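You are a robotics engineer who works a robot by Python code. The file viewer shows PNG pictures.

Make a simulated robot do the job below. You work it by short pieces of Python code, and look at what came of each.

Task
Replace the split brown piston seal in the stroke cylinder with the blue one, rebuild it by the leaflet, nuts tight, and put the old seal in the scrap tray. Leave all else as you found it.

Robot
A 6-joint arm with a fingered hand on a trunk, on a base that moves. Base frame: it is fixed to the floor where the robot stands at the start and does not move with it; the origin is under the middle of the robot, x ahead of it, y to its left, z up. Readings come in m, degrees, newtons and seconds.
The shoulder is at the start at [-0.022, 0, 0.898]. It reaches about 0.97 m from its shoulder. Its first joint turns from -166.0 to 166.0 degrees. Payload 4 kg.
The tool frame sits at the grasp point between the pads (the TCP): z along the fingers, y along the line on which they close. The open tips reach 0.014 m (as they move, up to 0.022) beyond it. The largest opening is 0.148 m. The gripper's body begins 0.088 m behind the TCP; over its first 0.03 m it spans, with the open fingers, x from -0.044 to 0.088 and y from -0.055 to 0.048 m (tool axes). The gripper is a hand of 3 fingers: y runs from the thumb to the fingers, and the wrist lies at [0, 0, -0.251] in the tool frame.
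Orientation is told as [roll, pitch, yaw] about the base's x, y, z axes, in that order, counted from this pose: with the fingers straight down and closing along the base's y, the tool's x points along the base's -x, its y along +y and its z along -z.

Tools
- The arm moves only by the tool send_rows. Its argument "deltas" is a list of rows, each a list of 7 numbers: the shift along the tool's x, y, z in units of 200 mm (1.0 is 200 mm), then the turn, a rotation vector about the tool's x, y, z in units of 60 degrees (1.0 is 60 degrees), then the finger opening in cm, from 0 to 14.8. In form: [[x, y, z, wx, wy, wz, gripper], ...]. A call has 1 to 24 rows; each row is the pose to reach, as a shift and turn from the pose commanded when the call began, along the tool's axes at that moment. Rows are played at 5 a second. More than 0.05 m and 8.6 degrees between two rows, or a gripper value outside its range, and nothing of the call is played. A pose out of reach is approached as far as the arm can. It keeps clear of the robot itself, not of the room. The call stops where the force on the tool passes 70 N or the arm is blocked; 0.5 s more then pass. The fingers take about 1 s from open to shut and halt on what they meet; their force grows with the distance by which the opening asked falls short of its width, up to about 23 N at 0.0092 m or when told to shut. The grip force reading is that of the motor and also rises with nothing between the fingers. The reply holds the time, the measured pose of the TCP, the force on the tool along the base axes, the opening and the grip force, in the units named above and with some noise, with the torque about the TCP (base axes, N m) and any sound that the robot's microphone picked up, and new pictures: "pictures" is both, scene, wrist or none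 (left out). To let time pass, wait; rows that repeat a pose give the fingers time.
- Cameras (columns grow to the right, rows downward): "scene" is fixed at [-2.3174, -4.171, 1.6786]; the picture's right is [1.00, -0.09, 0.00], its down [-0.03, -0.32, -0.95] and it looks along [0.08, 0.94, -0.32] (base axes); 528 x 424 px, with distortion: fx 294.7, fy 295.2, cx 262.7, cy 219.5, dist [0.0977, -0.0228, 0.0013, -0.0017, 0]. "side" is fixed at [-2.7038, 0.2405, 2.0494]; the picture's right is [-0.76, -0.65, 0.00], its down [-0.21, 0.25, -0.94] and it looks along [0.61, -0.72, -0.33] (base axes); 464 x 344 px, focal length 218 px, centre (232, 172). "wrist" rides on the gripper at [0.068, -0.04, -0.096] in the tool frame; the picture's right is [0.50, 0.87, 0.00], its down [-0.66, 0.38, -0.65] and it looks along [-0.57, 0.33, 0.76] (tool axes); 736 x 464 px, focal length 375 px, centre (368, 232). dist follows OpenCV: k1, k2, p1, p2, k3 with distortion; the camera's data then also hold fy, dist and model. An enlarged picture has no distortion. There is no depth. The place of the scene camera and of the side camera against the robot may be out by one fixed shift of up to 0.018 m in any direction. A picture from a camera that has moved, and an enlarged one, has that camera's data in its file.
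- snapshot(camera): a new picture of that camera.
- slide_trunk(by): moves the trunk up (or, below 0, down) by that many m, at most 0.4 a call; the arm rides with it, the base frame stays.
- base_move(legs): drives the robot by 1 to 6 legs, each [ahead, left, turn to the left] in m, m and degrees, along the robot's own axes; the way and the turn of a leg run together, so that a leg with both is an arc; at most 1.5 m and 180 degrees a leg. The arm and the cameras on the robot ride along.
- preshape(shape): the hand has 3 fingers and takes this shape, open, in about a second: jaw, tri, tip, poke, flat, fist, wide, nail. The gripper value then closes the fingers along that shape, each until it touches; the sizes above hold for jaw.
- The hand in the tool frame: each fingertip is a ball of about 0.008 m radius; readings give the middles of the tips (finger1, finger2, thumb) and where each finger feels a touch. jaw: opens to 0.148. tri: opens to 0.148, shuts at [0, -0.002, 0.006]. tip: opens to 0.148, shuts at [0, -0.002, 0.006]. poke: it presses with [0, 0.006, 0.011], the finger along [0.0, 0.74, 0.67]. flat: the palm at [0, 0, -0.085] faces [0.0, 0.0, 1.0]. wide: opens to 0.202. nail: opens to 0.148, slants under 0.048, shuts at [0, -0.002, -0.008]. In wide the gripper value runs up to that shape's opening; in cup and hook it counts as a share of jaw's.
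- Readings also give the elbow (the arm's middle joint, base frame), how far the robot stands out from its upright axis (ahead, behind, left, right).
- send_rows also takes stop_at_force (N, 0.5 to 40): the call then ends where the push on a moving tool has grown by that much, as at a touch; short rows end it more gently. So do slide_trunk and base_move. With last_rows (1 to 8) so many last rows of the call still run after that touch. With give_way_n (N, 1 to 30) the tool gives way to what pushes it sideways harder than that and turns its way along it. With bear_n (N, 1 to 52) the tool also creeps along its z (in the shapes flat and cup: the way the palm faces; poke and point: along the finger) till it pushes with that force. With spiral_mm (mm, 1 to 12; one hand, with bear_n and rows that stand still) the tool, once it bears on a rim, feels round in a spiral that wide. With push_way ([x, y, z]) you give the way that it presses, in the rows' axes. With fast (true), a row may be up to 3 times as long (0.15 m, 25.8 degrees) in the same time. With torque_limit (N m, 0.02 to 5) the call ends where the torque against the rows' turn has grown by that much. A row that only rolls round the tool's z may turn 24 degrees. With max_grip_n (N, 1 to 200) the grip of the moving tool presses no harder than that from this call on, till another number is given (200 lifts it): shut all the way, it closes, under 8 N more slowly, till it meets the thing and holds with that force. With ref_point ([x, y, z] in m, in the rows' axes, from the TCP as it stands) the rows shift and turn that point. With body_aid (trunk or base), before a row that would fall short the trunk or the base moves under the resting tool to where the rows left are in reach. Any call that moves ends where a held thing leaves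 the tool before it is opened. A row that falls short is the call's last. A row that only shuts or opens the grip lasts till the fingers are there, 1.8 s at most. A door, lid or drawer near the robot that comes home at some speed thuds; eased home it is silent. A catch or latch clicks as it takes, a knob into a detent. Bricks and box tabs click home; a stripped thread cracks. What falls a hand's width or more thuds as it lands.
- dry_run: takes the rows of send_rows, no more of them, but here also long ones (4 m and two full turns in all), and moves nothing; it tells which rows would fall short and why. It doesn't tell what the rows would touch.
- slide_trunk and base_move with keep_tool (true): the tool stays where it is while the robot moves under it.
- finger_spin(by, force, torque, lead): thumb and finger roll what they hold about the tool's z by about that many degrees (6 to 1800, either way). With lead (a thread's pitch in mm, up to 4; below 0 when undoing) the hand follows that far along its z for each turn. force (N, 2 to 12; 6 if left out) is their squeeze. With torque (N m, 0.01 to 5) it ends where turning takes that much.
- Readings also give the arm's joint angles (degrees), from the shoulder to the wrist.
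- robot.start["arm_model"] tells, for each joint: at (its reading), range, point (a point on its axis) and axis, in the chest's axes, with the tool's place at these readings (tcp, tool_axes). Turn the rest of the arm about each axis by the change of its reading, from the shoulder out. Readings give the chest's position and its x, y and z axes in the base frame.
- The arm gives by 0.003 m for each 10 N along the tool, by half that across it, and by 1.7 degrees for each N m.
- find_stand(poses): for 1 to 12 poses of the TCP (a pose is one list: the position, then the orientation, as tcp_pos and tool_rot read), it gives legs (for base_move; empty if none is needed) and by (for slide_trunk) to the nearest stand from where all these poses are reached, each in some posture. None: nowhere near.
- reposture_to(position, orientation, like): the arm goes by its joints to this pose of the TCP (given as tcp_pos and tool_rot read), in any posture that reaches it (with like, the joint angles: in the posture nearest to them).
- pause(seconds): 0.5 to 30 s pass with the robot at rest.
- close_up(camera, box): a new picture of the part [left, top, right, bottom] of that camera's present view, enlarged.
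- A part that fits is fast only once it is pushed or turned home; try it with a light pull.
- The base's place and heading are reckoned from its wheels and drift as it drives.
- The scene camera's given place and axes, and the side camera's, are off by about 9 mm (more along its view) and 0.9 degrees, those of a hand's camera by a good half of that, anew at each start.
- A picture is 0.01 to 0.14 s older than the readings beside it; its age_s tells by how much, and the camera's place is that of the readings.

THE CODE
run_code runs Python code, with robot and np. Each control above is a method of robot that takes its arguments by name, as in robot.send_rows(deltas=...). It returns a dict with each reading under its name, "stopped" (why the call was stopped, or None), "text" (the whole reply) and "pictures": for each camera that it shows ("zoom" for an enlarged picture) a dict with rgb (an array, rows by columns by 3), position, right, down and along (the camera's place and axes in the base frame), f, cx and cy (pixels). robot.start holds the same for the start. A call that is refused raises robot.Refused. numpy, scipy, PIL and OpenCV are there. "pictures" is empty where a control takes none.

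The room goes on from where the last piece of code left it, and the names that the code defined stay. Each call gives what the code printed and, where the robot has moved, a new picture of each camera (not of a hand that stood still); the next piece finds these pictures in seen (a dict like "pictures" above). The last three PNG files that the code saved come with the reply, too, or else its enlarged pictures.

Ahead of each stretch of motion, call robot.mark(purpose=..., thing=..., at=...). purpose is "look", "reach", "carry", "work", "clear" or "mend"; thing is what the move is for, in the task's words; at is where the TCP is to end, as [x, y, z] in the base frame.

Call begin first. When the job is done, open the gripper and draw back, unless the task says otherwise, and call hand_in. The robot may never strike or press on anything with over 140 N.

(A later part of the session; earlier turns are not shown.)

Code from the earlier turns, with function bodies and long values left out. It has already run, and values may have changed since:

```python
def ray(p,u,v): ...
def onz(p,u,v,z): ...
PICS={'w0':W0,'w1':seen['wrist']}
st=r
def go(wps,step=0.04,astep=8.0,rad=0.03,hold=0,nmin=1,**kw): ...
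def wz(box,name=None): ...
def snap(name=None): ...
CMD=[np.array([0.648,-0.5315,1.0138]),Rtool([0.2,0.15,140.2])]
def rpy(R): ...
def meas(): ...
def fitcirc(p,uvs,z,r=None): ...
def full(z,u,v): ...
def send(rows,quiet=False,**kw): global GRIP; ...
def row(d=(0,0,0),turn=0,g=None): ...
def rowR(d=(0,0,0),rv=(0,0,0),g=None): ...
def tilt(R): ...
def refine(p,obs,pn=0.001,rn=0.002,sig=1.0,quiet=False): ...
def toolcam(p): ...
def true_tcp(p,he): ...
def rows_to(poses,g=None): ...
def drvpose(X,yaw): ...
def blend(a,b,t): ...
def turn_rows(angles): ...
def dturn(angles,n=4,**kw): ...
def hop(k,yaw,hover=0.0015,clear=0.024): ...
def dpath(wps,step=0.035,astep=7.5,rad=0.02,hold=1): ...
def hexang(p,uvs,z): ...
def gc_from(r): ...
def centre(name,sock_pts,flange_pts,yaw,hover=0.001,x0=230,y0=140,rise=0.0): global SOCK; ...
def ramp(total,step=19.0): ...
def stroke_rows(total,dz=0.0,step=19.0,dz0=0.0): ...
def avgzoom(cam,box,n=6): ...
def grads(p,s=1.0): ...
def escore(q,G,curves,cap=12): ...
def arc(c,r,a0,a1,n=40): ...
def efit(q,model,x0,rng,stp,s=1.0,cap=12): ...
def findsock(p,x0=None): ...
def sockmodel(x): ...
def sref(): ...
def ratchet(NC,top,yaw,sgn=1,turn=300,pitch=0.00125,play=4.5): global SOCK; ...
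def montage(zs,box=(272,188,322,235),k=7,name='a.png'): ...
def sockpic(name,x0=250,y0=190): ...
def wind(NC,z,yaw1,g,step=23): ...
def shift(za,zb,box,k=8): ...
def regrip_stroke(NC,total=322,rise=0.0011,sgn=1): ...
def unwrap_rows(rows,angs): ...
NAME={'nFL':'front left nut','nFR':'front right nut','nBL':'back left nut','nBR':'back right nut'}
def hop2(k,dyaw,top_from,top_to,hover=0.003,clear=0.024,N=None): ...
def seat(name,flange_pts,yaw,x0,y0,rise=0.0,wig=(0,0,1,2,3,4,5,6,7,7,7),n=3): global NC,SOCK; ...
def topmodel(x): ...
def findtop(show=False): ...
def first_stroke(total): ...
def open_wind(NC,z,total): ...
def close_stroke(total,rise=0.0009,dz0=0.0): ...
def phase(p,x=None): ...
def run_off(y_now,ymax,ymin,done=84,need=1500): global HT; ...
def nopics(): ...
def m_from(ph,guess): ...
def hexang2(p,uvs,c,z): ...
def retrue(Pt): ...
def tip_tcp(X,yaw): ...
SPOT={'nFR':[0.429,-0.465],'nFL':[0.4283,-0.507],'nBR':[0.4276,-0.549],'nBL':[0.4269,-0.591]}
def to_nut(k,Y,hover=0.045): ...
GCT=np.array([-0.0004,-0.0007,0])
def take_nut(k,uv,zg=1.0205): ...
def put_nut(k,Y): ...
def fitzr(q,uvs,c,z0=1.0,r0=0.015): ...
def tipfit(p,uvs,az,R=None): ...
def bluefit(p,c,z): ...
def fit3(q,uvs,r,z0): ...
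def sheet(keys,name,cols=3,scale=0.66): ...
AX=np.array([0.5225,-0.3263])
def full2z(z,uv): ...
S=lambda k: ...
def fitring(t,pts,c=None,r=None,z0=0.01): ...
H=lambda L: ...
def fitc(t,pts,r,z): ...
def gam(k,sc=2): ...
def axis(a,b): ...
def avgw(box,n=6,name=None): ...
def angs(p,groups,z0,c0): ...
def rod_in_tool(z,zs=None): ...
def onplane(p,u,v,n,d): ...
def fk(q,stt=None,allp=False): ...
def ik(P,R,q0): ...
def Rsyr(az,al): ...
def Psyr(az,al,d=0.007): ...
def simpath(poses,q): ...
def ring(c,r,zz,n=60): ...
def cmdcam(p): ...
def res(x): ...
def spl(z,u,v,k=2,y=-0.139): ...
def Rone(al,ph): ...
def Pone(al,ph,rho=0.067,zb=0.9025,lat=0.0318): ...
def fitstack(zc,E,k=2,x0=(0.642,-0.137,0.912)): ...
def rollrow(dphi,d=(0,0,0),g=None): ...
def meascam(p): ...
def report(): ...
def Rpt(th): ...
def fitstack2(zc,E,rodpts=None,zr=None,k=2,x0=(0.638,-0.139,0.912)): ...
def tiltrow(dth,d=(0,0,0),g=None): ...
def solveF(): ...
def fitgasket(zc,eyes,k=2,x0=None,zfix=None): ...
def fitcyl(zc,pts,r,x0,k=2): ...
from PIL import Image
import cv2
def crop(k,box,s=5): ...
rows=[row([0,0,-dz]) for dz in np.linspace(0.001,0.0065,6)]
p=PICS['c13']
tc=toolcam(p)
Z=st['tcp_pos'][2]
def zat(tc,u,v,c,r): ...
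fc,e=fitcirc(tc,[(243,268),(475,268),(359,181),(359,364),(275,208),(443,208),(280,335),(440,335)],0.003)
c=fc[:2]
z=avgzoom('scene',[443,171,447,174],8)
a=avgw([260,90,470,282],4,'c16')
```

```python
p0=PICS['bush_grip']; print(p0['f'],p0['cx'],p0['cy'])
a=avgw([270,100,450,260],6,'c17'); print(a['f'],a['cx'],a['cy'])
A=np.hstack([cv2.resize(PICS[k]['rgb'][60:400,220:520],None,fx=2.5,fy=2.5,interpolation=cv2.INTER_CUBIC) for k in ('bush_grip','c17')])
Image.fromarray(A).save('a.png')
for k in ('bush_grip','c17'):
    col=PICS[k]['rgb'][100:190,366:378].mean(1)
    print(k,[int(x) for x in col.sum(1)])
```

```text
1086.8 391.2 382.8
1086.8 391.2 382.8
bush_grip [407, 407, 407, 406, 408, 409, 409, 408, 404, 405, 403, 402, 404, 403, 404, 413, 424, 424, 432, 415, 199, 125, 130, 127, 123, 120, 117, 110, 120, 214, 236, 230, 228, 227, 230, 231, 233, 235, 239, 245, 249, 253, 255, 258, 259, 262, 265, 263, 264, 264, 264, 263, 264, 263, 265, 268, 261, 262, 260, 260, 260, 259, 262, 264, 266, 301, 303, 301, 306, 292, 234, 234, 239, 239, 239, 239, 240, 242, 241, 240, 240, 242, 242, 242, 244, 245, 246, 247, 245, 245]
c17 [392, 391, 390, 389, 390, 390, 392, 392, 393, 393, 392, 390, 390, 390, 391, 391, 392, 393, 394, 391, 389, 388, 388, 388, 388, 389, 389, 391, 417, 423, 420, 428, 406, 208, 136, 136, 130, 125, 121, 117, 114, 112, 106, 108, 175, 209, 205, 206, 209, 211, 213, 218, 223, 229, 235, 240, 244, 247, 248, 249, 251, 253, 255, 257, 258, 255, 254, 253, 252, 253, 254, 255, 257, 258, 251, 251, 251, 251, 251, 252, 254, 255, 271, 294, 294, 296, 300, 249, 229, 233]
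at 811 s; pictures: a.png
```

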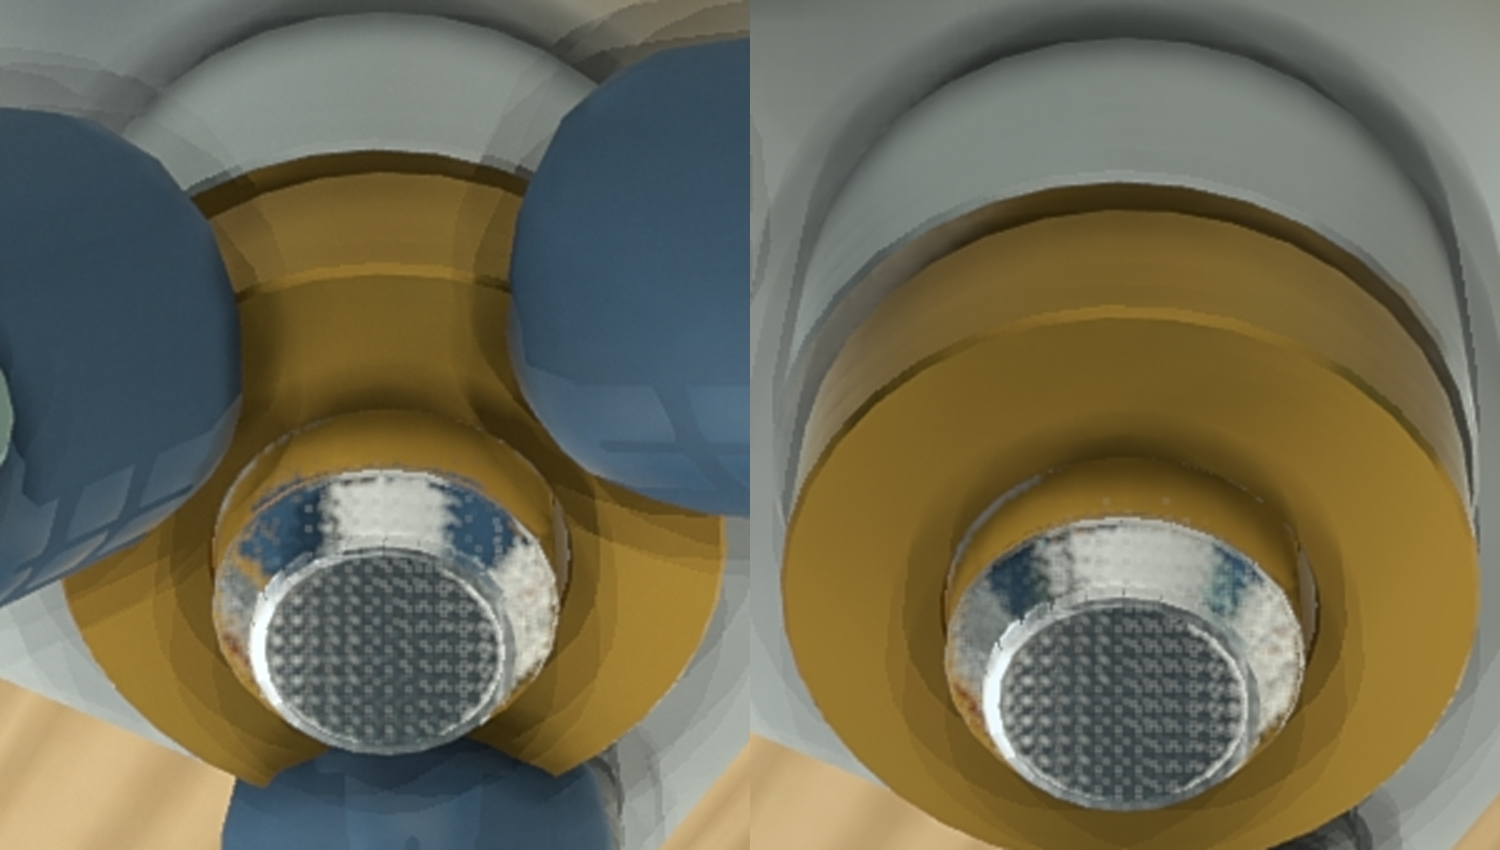

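```python
for nm in ['SOCK','SZ','GC','GC0','NC','PT','SPOT','YAWN','NAME','HOLE','GCT','zN','SS']:
    print(nm,globals().get(nm))
print(S('nFL'))
```

```text
SOCK [-0.0004 -0.0013  0.1525]
SZ 0.1525
GC [-0.0007  0.0008  0.006 ]
GC0 [-0.0005  0.      0.    ]
NC [ 0.4953 -0.3509]
PT {'blue': array([ 0.4584, -0.0047,  0.8714]), 'boltR': array([ 0.5218, -0.3812,  0.8702]), 'drvtop': array([ 0.6484, -0.5289,  1.0554]), 'hole': array([ 0.6482, -0.5286,  0.9264]), 'matFR': array([ 0.3858, -0.1836,  0.8612]), 'nBL': array([ 0.5492, -0.301 ,  1.0083]), 'nBR': array([ 0.5479, -0.3529,  1.0086]), 'nFL': array([ 0.4969, -0.2997,  1.0078]), 'nFR': array([ 0.496 , -0.3517,  1.0081]), 'plBL': array([ 0.5732, -0.2585,  0.8657]), 'plBR': array([ 0.5706, -0.3965,  0.8659]), 'plFL': array([ 0.4746, -0.2561,  0.864 ]), 'plFR': array([ 0.4715, -0.3946,  0.8646]), 'ring': array([ 0.6358, -0.1399,  0.877 ]), 'rodtop': array([ 0.5224, -0.3263,  1.0274]), 'stBL': array([ 0.6701, -0.5076,  0.9258]), 'stBR': array([ 0.6692, -0.5507,  0.9263]), 'stFL': array([ 0.6274, -0.5074,  0.9248]), 'stFR': array([ 0.6262, -0.5499,  0.926 ]), 'stripBL': array([ 0.4585, -0.4449,  0.8593]), 'stripFL': array([ 0.4004, -0.4439,  0.8601]), 'stripFR': array([ 0.3969, -0.6423,  0.8614])}
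SPOT {'nFR': [0.429, -0.465], 'nFL': [0.4283, -0.507], 'nBR': [0.4276, -0.549], 'nBL': [0.4269, -0.591]}
YAWN {'nFR': 313.5, 'nFL': 330, 'nBR': 281, 'nBL': 268.5}
NAME {'nFL': 'front left nut', 'nFR': 'front right nut', 'nBL': 'back left nut', 'nBR': 'back right nut'}
HOLE [ 0.6483 -0.5295  0.9258]
GCT [-0.0004 -0.0007  0.    ]
zN 1.0078841633890177
SS [(0.4969, -0.2997), (0.5492, -0.301), (0.5479, -0.3529), (0.496, -0.3517)]
[ 0.4969 -0.2997  1.0073]
at 811 s; pictures: none, as the robot has not moved
```

```python
sheet(['n_nFL','put_nFL','n_nBR','put_nBR','n_nBL','put_nBL','c40','c41','c42'],'a.png',cols=3,scale=0.66)
for k in ['n_nFL','put_nFL','n_nBR','put_nBR','n_nBL','put_nBL','c40','c41','c42','c43']: print(k,PICS[k]['tcp'][0],rpy(PICS[k]['tcp'][1]),PICS[k].get('box'))
```

```text
n_nFL [ 0.4971 -0.2987  1.0529] [  0.   0. -10.] [240, 30, 500, 194]
put_nFL [ 0.4283 -0.5062  0.8808] [  0.   0. -30.] [290, 120, 430, 240]
n_nBR [ 0.5485 -0.3524  1.0529] [  0.   0. -79.] [240, 30, 500, 194]
put_nBR [ 0.4282 -0.5485  0.8808] [  0.   0. -79.] [290, 120, 430, 240]
n_nBL [ 0.5499 -0.3007  1.0529] [  0.   0. -98.] [240, 30, 500, 194]
put_nBL [ 0.4276 -0.5906  0.8808] [  0.    0.  -91.5] [290, 120, 430, 240]
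c40 [ 0.4967 -0.351   1.0205] [  0.    0.  -46.5] [290, 120, 430, 240]
c41 [ 0.4967 -0.351   1.0325] [  0.    0.  -46.5] [290, 120, 430, 240]
c42 [ 0.4297 -0.4643  0.8805] [  0.    0.  -46.5] [290, 120, 430, 240]
c43 [ 0.4297 -0.4643  0.8808] [  0.    0.  -46.5] [290, 120, 430, 240]
at 811 s; pictures: a.png
```

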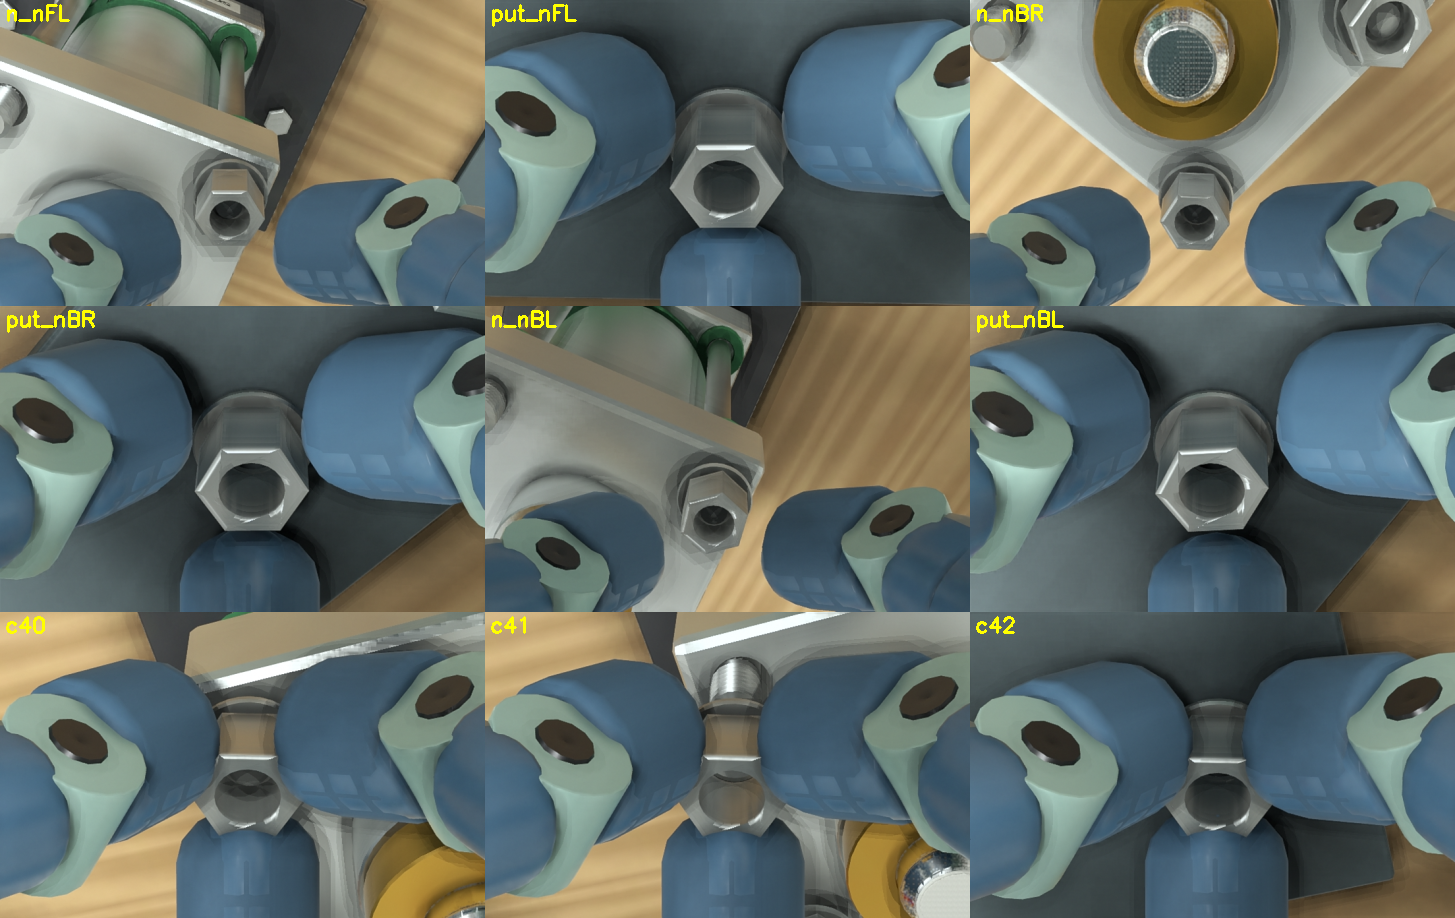

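```python
k='nBL'; Y=-91.5
T=tip_tcp([*SPOT[k],0.912],Y); P=CMD[0].copy()
robot.mark(purpose='reach',thing=NAME[k],at=[T[0],T[1],0.8805])
v=T-P; v[2]=0; v/=np.linalg.norm(v)
r=go([(P+[0,0,0.035],None,4.6),(np.r_[(P+v*0.09)[:2],1.055],Y,3.5),(T+[0,0,0.04]-v*0.015,Y,2.3),(T,Y,2.3)],step=0.035,rad=0.04,hold=1)
a=avgw([280,70,450,177],3,'g_'+k); Image.fromarray(a['rgb']).save('a.png')
```

```text
time_s=813.3 tcp_pos=[0.4276, -0.5911, 0.9091] tool_rot=[0.0, 0.3, -91.2] wrist_force=[0.1, -0.1, -0.5] wrist_torque=[0.0, 0.03, -0.02] width=0.0226 finger_force=0.1 joint angles=[45.6, 21.3, 0.0, 115.3, 10.6, 37.7, -52.2]
   >> joints allow a turn about the tool's z of: [220.0, -120.0]
   cmd [ 0.4276 -0.5906  0.912 ] [  0.    0.  -91.5] meas-cmd mm [-0.  -0.5 -2.9]
at 813 s; pictures: scene, wrist, side, a.png
```

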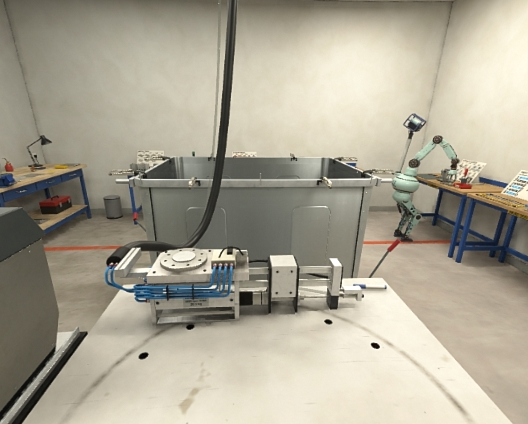

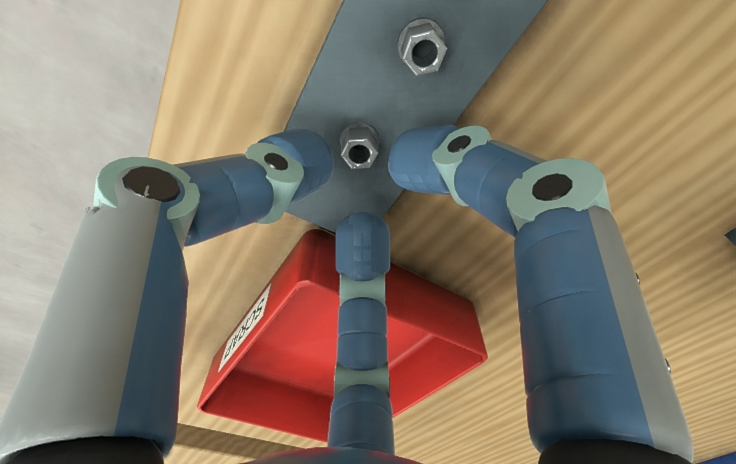

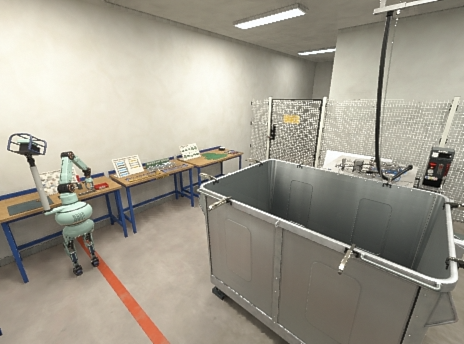

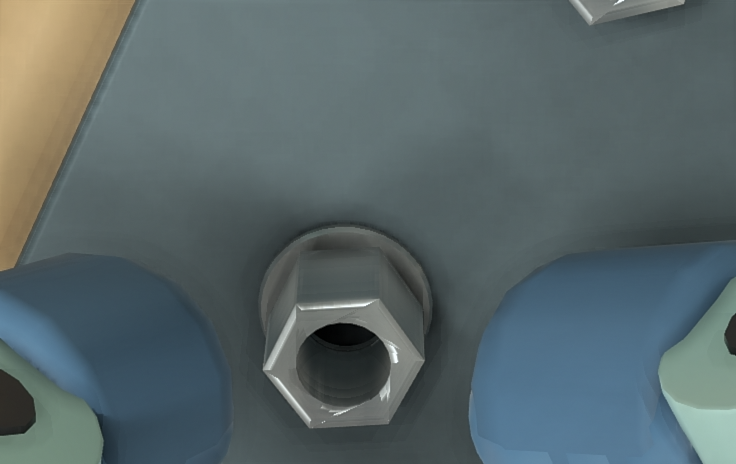

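```python
def hexin(p,uvs,z):
    tc=toolcam(p); X=np.array([onz(tc,*uv,z) for uv in uvs]); c=X.mean(0); d=X-c; a=np.arctan2(d[:,1],d[:,0])
    return c,round(float(np.linalg.norm(d,axis=1).mean()),5),round(float(np.degrees(np.angle(np.exp(6j*a).mean()))/6),1)
uv=[(297,304),(380,299),(425,360),(388,424),(311,428),(264,369)]
for z in (0.034,0.0362,0.039): print(hexin(PICS['g_nBL'],uv,z))
# reference: the same nut as put down
uvp=[((x-970)/0.66,(y-306)/0.66) for x,y in [(1156,492),(1183,450),(1241,447),(1269,486),(1243,528),(1183,531)]]
print(hexin(PICS['put_nBL'],uvp,0.0079))
Image.fromarray(PICS['put_nBL']['rgb']).save('a.png'); Image.fromarray(PICS['c42']['rgb']).save('b.png')
```

```text
(array([-0.0012, -0.0016,  0.034 ]), 0.00726, -3.3)
(array([-0.0023, -0.001 ,  0.0362]), 0.00739, -3.3)
(array([-0.0037, -0.0003,  0.039 ]), 0.00754, -3.3)
(array([-0.0006, -0.0012,  0.0079]), 0.00753, -1.4)
at 813 s; pictures: a.png, b.png
```

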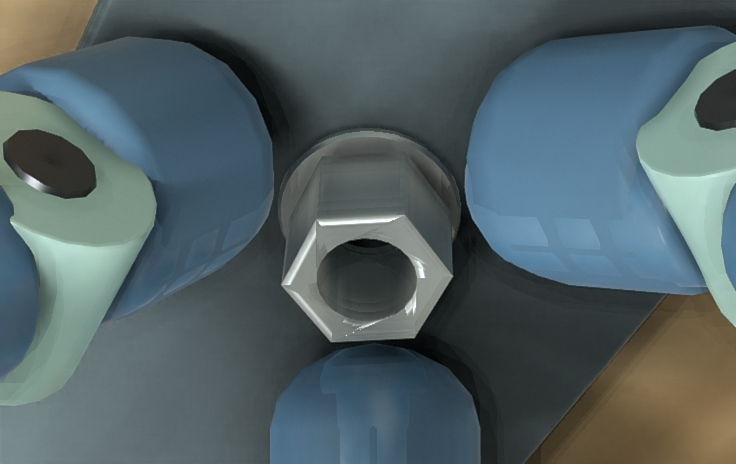

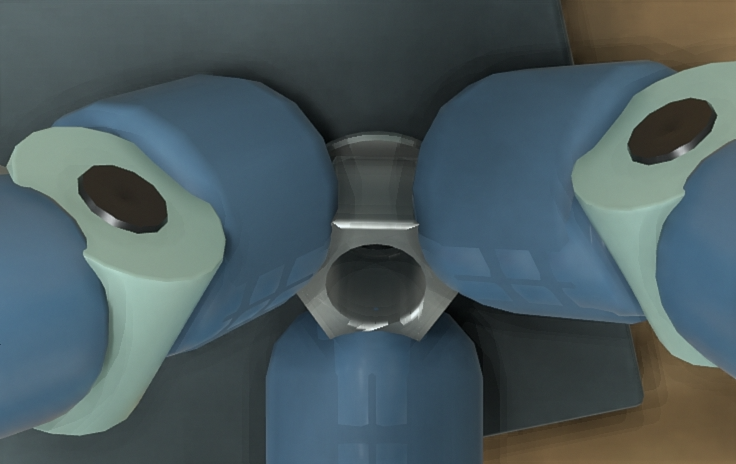

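```python
d=CMD[1]@np.array([-0.0024,0.0,0.0]); T=CMD[0]+d+[0,0,-0.030]
r=go([(T+[0,0,0.014],-91.5+2),(T,-91.5+2)],step=0.015,rad=0.004,hold=1)
a=avgw([290,120,430,240],3,'h_nBL'); Image.fromarray(a['rgb']).save('a.png')
```

```text
time_s=814.1 tcp_pos=[0.4283, -0.5915, 0.8819] tool_rot=[0.0, 0.2, -89.5] wrist_force=[-0.4, 0.1, 2.5] wrist_torque=[0.03, 0.03, 0.01] width=0.0227 finger_force=0.0 joint angles=[45.2, 25.0, 0.0, 115.6, 11.5, 33.9, -54.9]
   >> touch: [[0.0151, 0.0102, 0.0154], -, [-0.0013, -0.021, 0.0149]] | joints allow a turn about the tool's z of: [220.0, -110.0]
   cmd [ 0.4275 -0.593   0.882 ] [  0.    0.  -89.5] meas-cmd mm [ 0.8  1.5 -0.1]
at 814 s; pictures: scene, wrist, side, a.png
```

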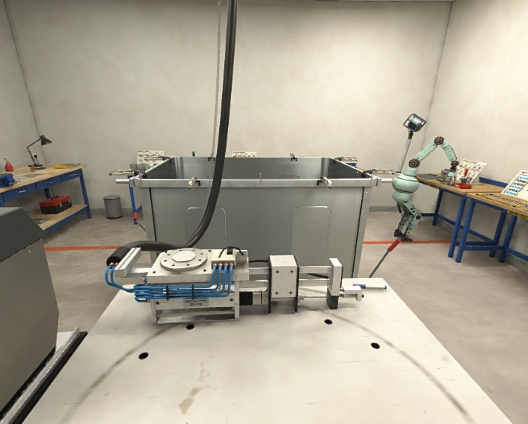

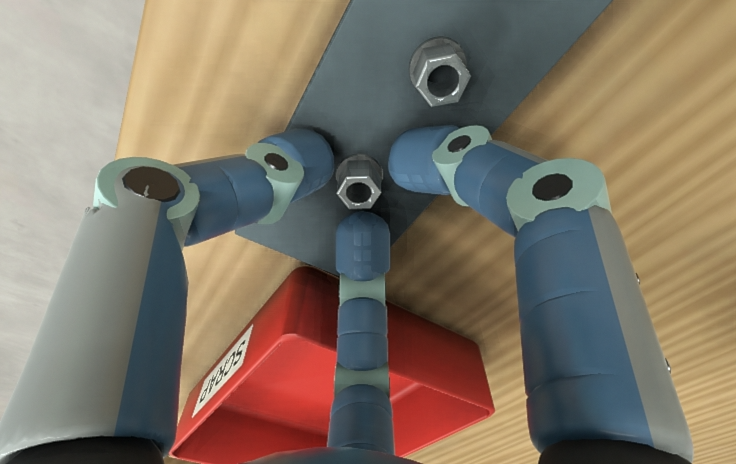

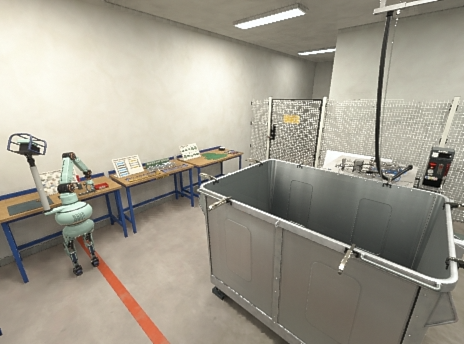

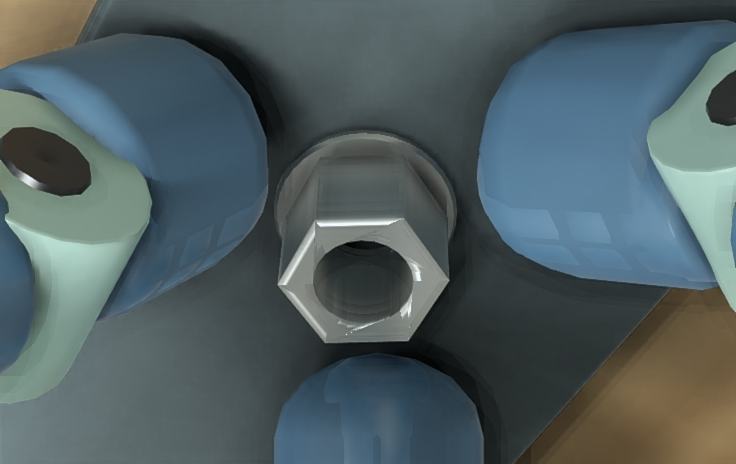

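```python
def carry_nut(k,Y,hover=1.032):
    r=send([row([0,0,0.0008],g=0.5)],max_grip_n=8,quiet=True); print('grip',r['width'],r['finger_force'],r.get('touch'),r['wrist_force'])
    if not (0.008<r['width']<0.017): return None
    T=tip_tcp([*S(k)[:2],hover],Y); P=CMD[0].copy(); v=T-P; v[2]=0; v/=np.linalg.norm(v)
    robot.mark(purpose='carry',thing=NAME[k],at=[T[0],T[1],1.0205])
    r=go([(P+[0,0,0.05],None),(np.r_[(P+v*0.06)[:2],1.062],None if False else Y+ (rpy(CMD[1])[2]-Y+180)%360*0.5-90),(np.r_[T[:2]-v[:2]*0.006,1.062],Y),(T,Y)],step=0.035,rad=0.035,hold=2)
    a=avgw([290,100,430,240],4,'o_'+k); Image.fromarray(a['rgb']).save('a.png'); return r
r=carry_nut('nBL',-106.5)
```

```text
grip 0.0081 5.4 [[0.0081, 0.0055, 0.012], [-0.0081, 0.0045, 0.01], [0.0003, -0.0076, 0.0071]] [-0.3, 0.9, 2.5]
time_s=818.4 tcp_pos=[0.5499, -0.3006, 1.0301] tool_rot=[0.0, 0.0, -106.5] wrist_force=[-0.9, 0.6, -0.1] wrist_torque=[-0.01, -0.02, -0.01] width=0.0118 finger_force=8.1 joint angles=[2.9, 7.0, 0.0, 109.3, 0.4, 55.0, 13.5]
   >> mean force: [0.03, -0.02, -0.38] | touch: [[0.0058, 0.0028, 0.0053], [-0.0058, 0.0035, 0.0048], [-0.0004, -0.0058, 0.0045]] | joints allow a turn about the tool's z of: [160.0, -180.0]
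   cmd [ 0.5499 -0.3008  1.032 ] [   0.     0.  -106.5] meas-cmd mm [-0.   0.2 -1.9]
at 818 s; pictures: scene, wrist, side, a.png
```

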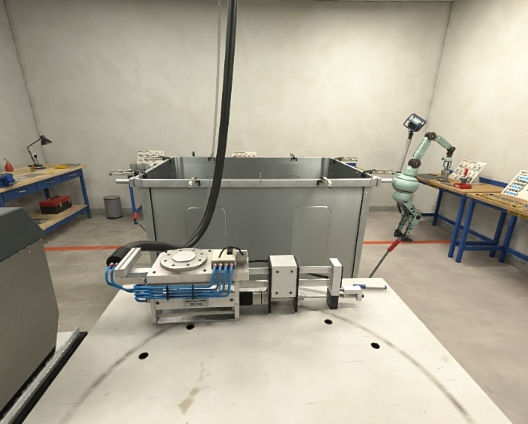

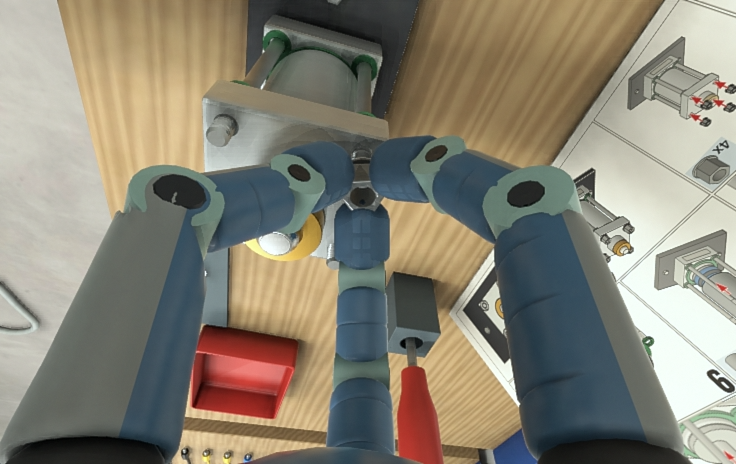

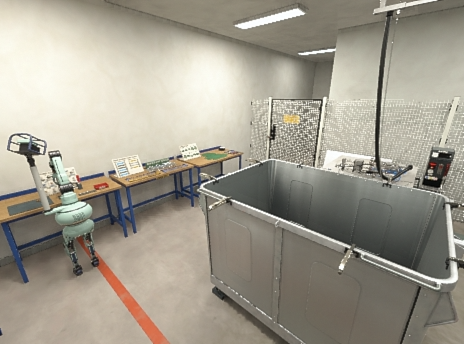

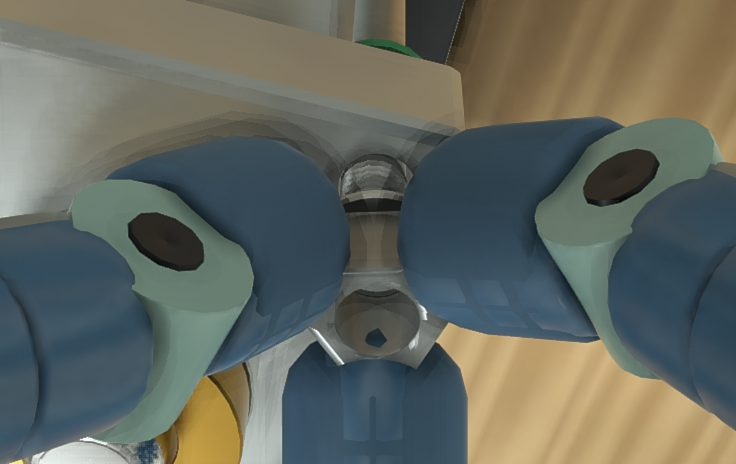

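```python
a=avgw([290,120,430,240],6,'o2'); 
A=np.hstack([cv2.resize(PICS[k]['rgb'][40:380,250:500],None,fx=2.4,fy=2.4,interpolation=cv2.INTER_CUBIC) for k in ('c41','o2')])
Image.fromarray((255*(A/255.)**0.7).astype(np.uint8)).save('a.png')
a=avgw([330,135,395,215],6,'o3'); Image.fromarray((255*(a['rgb']/255.)**0.6).astype(np.uint8)).save('b.png')
```

```text
at 818 s; pictures: a.png, b.png
```

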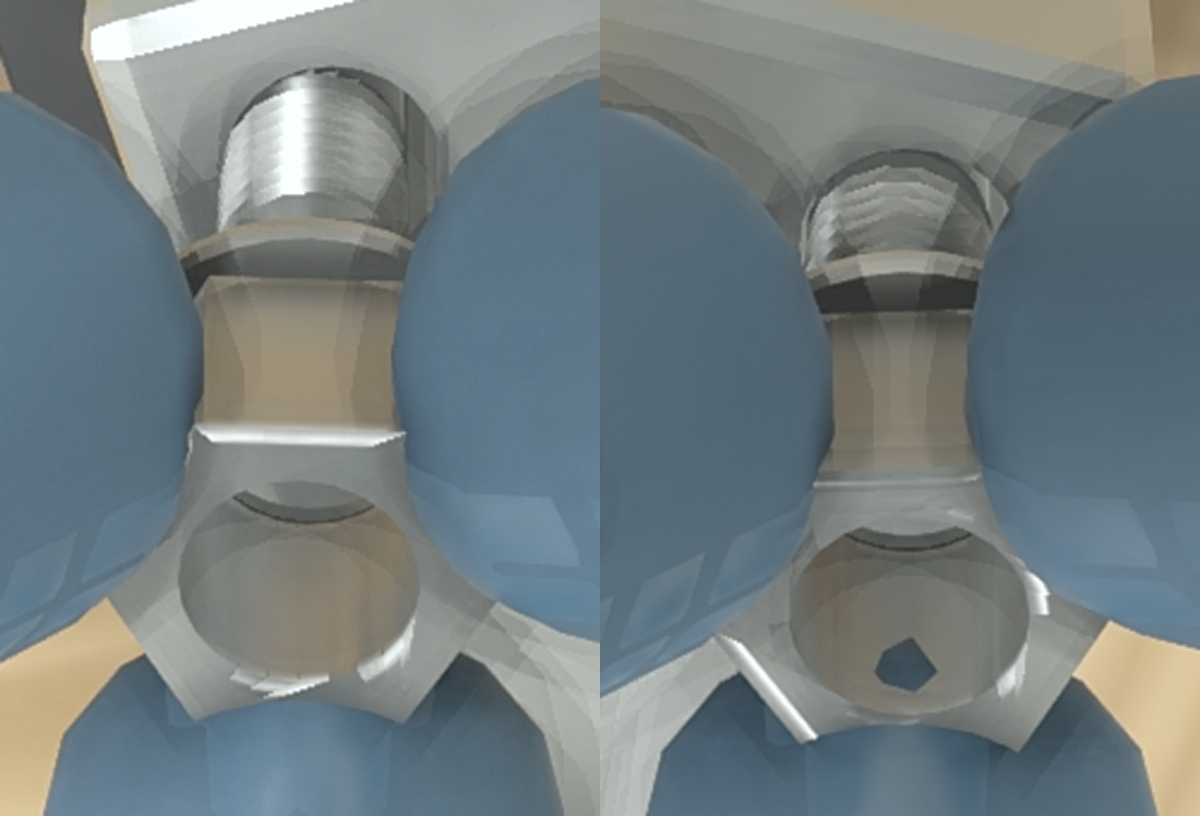

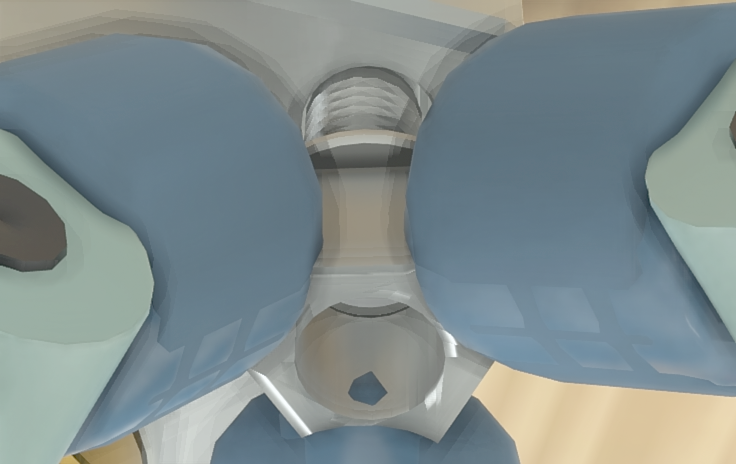

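```python
tc=toolcam(PICS['h_nBL'])
print(hexin(PICS['h_nBL'],[(316,220),(402,217),(449,279),(409,342),(326,343),(277,284)],0.0079))
print('hole',fitcirc(tc,[(313,281),(413,280),(363,240),(363,321)],0.0079),'flange',fitcirc(tc,[(275,205),(457,205),(366,130),(300,153),(432,153)],0.0079+0.011))
tc=toolcam(PICS['o2']); K=lambda pts:[((x-600)/2.4+250,y/2.4+40) for x,y in pts]
for z in (0.003,0.005,0.007):
    print(z,'hole',fitcirc(tc,K([(790,618),(1028,618),(909,526),(909,713)]),z),'flange near',onz(tc,*K([(905,251)])[0],z+0.011), 'hexpts',[onz(tc,*q,z)[:2].round(4) for q in K([(818,742),(1018,750),(815,480),(985,478)])])
for zz in (0.9965,0.9984):
  zc=st['tcp_pos'][2]-zz+0.0019*0
  print('cap hole',zc,fitcirc(tc,K([(904,150),(850,166),(958,165),(815,205),(995,210)]),zc),'stud',fitcirc(tc,K([(900,166),(850,180),(950,181),(810,225),(990,228)]),zc,0.004))
```

```text
(array([-0.0011, -0.0013,  0.0079]), 0.00752, -1.8)
hole (array([-0.001 , -0.0014,  0.0043]), 3.518286039922141e-05) flange (array([-0.0007, -0.0014,  0.0085]), 8.399385511495029e-05)
0.003 hole (array([ 0.0012, -0.001 ,  0.0041]), 7.709643065905662e-05) flange near [ 0.0083 -0.0053  0.014 ] hexpts [array([-0.0051, -0.0012]), array([-0.0019,  0.0052]), array([ 0.0047, -0.0066]), array([ 0.0076, -0.0016])]
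0.005 hole (array([-0.0001, -0.0003,  0.0042]), 7.865452431983673e-05) flange near [ 0.0073 -0.0047  0.016 ] hexpts [array([-0.0065, -0.0005]), array([-0.0032,  0.006 ]), array([ 0.0035, -0.006 ]), array([ 0.0065, -0.001 ])]
0.007 hole (array([-0.0014,  0.0004,  0.0042]), 8.021243158465308e-05) flange near [ 0.0063 -0.0042  0.018 ] hexpts [array([-0.0079,  0.0001]), array([-0.0045,  0.0068]), array([ 0.0023, -0.0054]), array([ 0.0054, -0.0003])]
cap hole 0.03359999999999996 (array([-0.001 , -0.0004,  0.004 ]), 3.189731042075629e-05) stud (array([-0.0018, -0.0002]), 5.969074397351587e-05)
cap hole 0.03170000000000006 (array([-0.0001, -0.0009,  0.0039]), 3.142957126873883e-05) stud (array([-0.0009, -0.0006]), 7.449546928049288e-05)
at 818 s; pictures: none, as the robot has not moved
```

```python
d=CMD[1]@np.array([-0.0004,-0.0002,0])
r=send([row(d+[0,0,-dz]) for dz in np.linspace(0.002,0.014,9)],stop_at_force=3)
a=avgw([290,120,430,240],4,'o4'); 
A=np.hstack([cv2.resize(PICS[k]['rgb'][40:380,250:500],None,fx=2.4,fy=2.4,interpolation=cv2.INTER_CUBIC) for k in ('c40','o4')])
Image.fromarray((255*(A/255.)**0.7).astype(np.uint8)).save('a.png')
```

```text
time_s=820.8 tcp_pos=[0.5497, -0.3007, 1.0193] tool_rot=[0.0, 0.0, -106.5] wrist_force=[0.0, -0.5, 0.2] wrist_torque=[-0.04, -0.01, -0.03] width=0.0109 finger_force=7.9 joint angles=[3.0, 7.8, 0.0, 110.2, 0.5, 53.3, 13.4]
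   >> touch: [[0.0062, 0.0029, 0.005], [-0.0057, 0.0031, 0.0046], [0.0006, -0.0052, 0.005]] | joints allow a turn about the tool's z of: [160.0, -180.0] | stopped in row 9: the force on the tool changed by as much as was asked; the commanded pose now lies on the row's line, as far along as the tool got
   STOPPED stopped in row 9: the force on the tool changed by as much as was asked; the commanded pose now lies on the row's line, as far along as the tool got
   cmd [ 0.5496 -0.3012  1.0193] [   0.     0.  -106.5] meas-cmd mm [0.1 0.5 0. ]
at 821 s; pictures: scene, wrist, side, a.png
```

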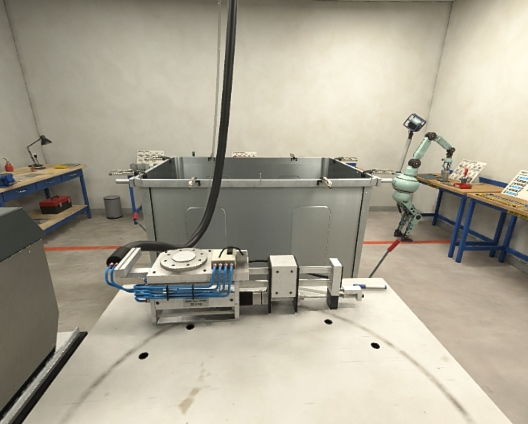

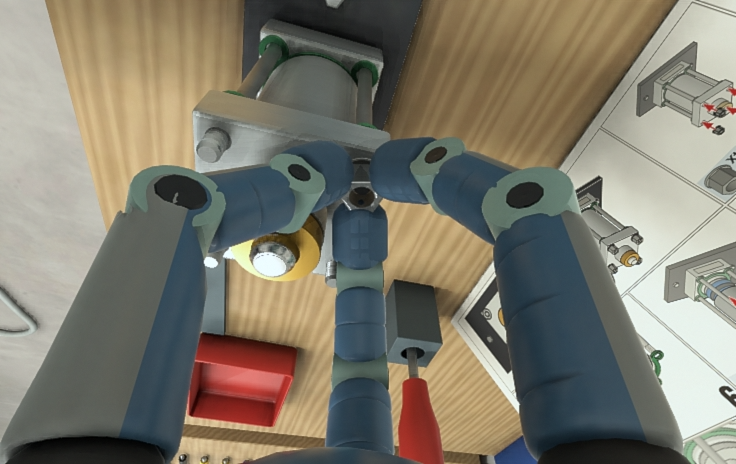

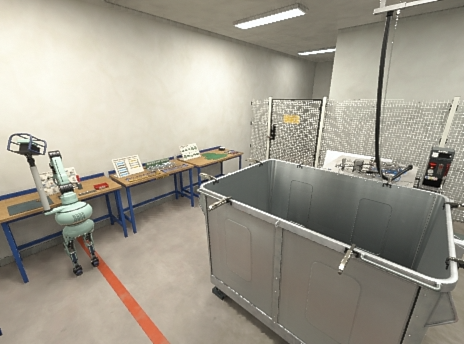

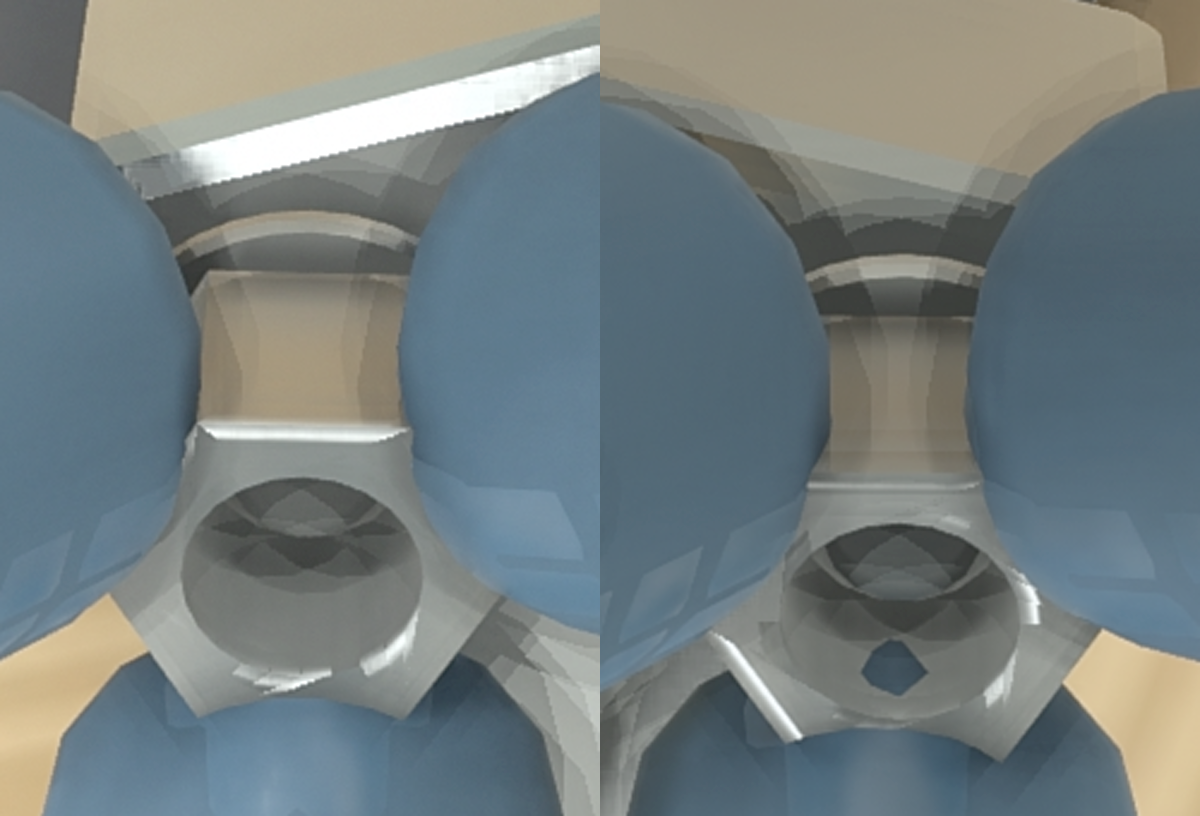

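```python
def leave_and_next(k,k2,Y2,hover=0.910):
    robot.mark(purpose='clear',thing=NAME[k],at=list(CMD[0]+[0,0,0.035]))
    r=send([row([0,0,0.0003],g=2.2)],quiet=True); print('open',r['tcp_pos'],r['tool_rot'],r['wrist_force'],r['width'],r.get('touch'))
    a=avgw([290,120,430,240],3,'on_'+k); a['meas']=meas(); Image.fromarray(a['rgb']).save('b.png')
    if k2 is None: return
    T=tip_tcp([*SPOT[k2],hover],Y2)+[0,-0.0005,0]; P=CMD[0].copy(); y0=rpy(CMD[1])[2]; ym=y0+((Y2-y0+180)%360-180)*0.3
    robot.mark(purpose='reach',thing=NAME[k2],at=[T[0],T[1],0.882])
    v=T-P; v[2]=0; v/=np.linalg.norm(v); L=np.linalg.norm((T-P)[:2])
    far=max(0.05,(np.r_[AX[:2],0]-P)@v+0.065)
    r=go([(P+[0,0,0.04],None,2.2),(np.r_[(P+v*min(far,L-0.04))[:2],1.058],ym),(T+[0,0,0.04]-v*0.012,Y2),(T,Y2)],step=0.035,rad=0.03,hold=1)
    a=avgw([280,70,450,177],3,'g_'+k2); Image.fromarray(a['rgb']).save('a.png')
leave_and_next('nBL','nBR',-79)
```

```text
open [0.5496, -0.3007, 1.0189] [0.0, 0.0, -106.5] [0.1, -0.9, -0.4] 0.0222 None
time_s=825.0 tcp_pos=[0.4268, -0.5468, 0.9095] tool_rot=[0.1, 0.2, -78.9] wrist_force=[0.6, -0.7, 0.1] wrist_torque=[0.01, -0.01, -0.01] width=0.0223 finger_force=0.1 joint angles=[41.4, 17.9, 0.0, 121.0, 10.5, 35.0, -60.6]
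   >> joints allow a turn about the tool's z of: [230.0, -110.0]
   cmd [ 0.4282 -0.549   0.91  ] [  0.   0. -79.] meas-cmd mm [-1.4  2.2 -0.5]
at 825 s; pictures: scene, wrist, side, b.png, a.png
```

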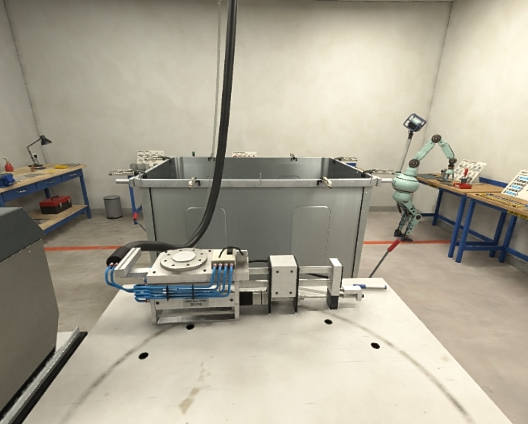

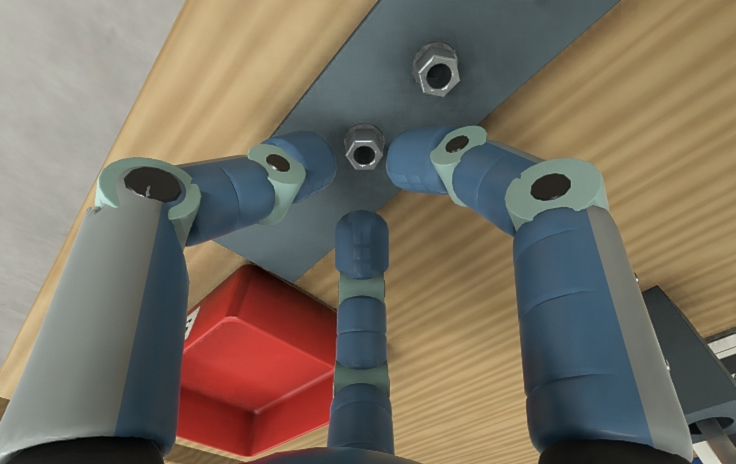

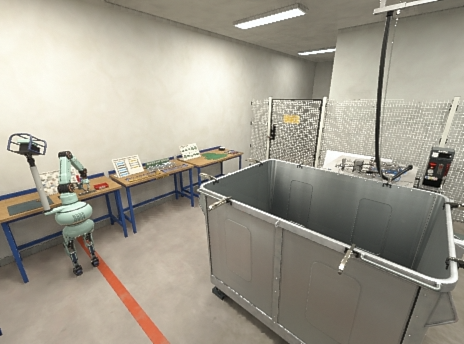

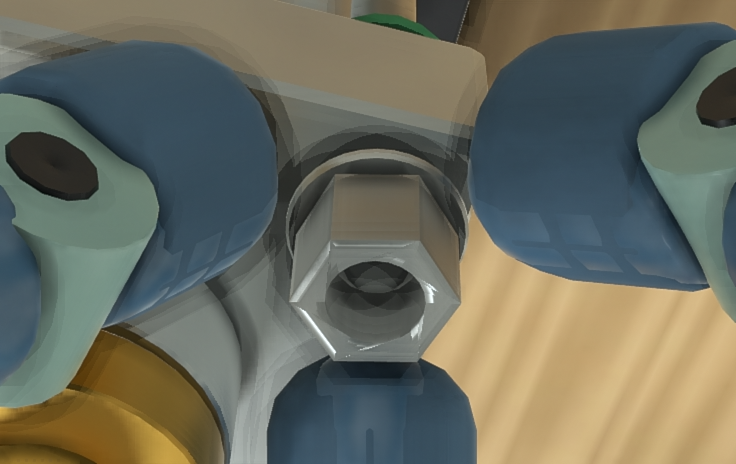

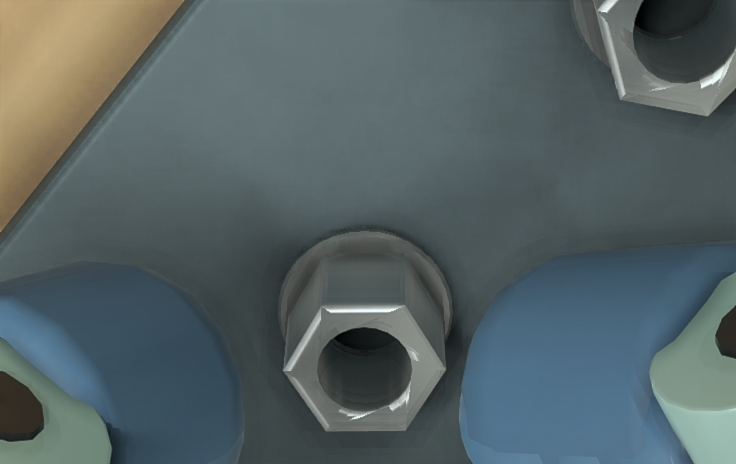

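```python
ONP={}
c,rr,ph=hexin(PICS['on_nBL'],[(331,241),(420,241),(461,302),(419,361),(331,361),(290,302)],0.005); print('nBL on stud',c,rr,ph); ONP['nBL']=(c,ph)
def down_to_nut(k,uv):
    zz=st['tcp_pos'][2]-0.874; c,rr,ph=hexin(PICS['g_'+k],uv,zz); print('nut in tool',c,rr,ph)
    d=CMD[1]@np.r_[(c-GCT)[:2],0]; T=CMD[0]+d+[0,0,-(zz-0.0088)]; Y=rpy(CMD[1])[2]-ph*0.8
    r=go([(T+[0,0,0.013],Y),(T,Y)],step=0.015,rad=0.004,hold=1,quiet=True); print(r['tcp_pos'],r['wrist_force'],r.get('touch'))
    a=wz([290,120,430,240],'h_'+k); Image.fromarray(a['rgb']).resize((368,232)).save('b.png')
def carry_nut(k,Y,hover=1.033):
    r=send([row([0,0,0.0],g=0.5)],max_grip_n=8,quiet=True); print('grip',r['width'],r['finger_force'],r.get('touch'),r['wrist_force'])
    if not (0.007<r['width']<0.017): return None
    T=tip_tcp([*S(k)[:2],hover],Y); P=CMD[0].copy(); v=T-P; v[2]=0; v/=np.linalg.norm(v); y0=rpy(CMD[1])[2]; ym=y0+((Y-y0+180)%360-180)*0.6
    robot.mark(purpose='carry',thing=NAME[k],at=[T[0],T[1],1.0205])
    r=go([(P+[0,0,0.05],None),(np.r_[(P+v*0.05)[:2],1.062],ym),(np.r_[T[:2]-v[:2]*0.006,1.062],Y),(T,Y)],step=0.035,rad=0.035,hold=2)
    a=avgw([290,120,430,240],4,'o_'+k)
    A=np.hstack([cv2.resize(PICS[q]['rgb'][40:380,250:500],None,fx=2.4,fy=2.4,interpolation=cv2.INTER_CUBIC) for q in ('o_'+k,'o2')])
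    Image.fromarray((255*(A/255.)**0.7).astype(np.uint8)).save('a.png'); return r
down_to_nut('nBR',[(323,306),(405,304),(446,369),(407,431),(327,431),(283,371)])
r=carry_nut('nBR',-76.5)
```

```text
nBL on stud [-0.0006 -0.0003  0.005 ] 0.00736 0.7
nut in tool [-0.0014  0.0007  0.0355] 0.00744 -0.5
[0.4301, -0.5487, 0.8835] [-1.3, 0.2, 0.0] None
grip 0.0125 8.4 [[0.006, 0.0039, 0.0049], [-0.0048, 0.0035, 0.0052], [-0.0005, -0.007, 0.0054]] [0.9, 0.1, 0.7]
time_s=829.8 tcp_pos=[0.5491, -0.3516, 1.0322] tool_rot=[0.0, 0.1, -76.7] wrist_force=[0.3, -0.6, 0.3] wrist_torque=[0.03, 0.01, 0.0] width=0.0126 finger_force=8.0 joint angles=[10.1, 7.5, 0.0, 108.3, 2.0, 55.6, -24.3]
   >> mean force: [0.07, 0.06, -0.38] | touch: [[0.0062, 0.0028, 0.0049], [-0.0057, 0.0028, 0.0052], [-0.0005, -0.0068, 0.0052]] | joints allow a turn about the tool's z of: [190.0, -140.0]
   cmd [ 0.5485 -0.3523  1.033 ] [  0.    0.  -76.5] meas-cmd mm [ 0.6  0.7 -0.8]
at 830 s; pictures: scene, wrist, side, b.png, a.png
```

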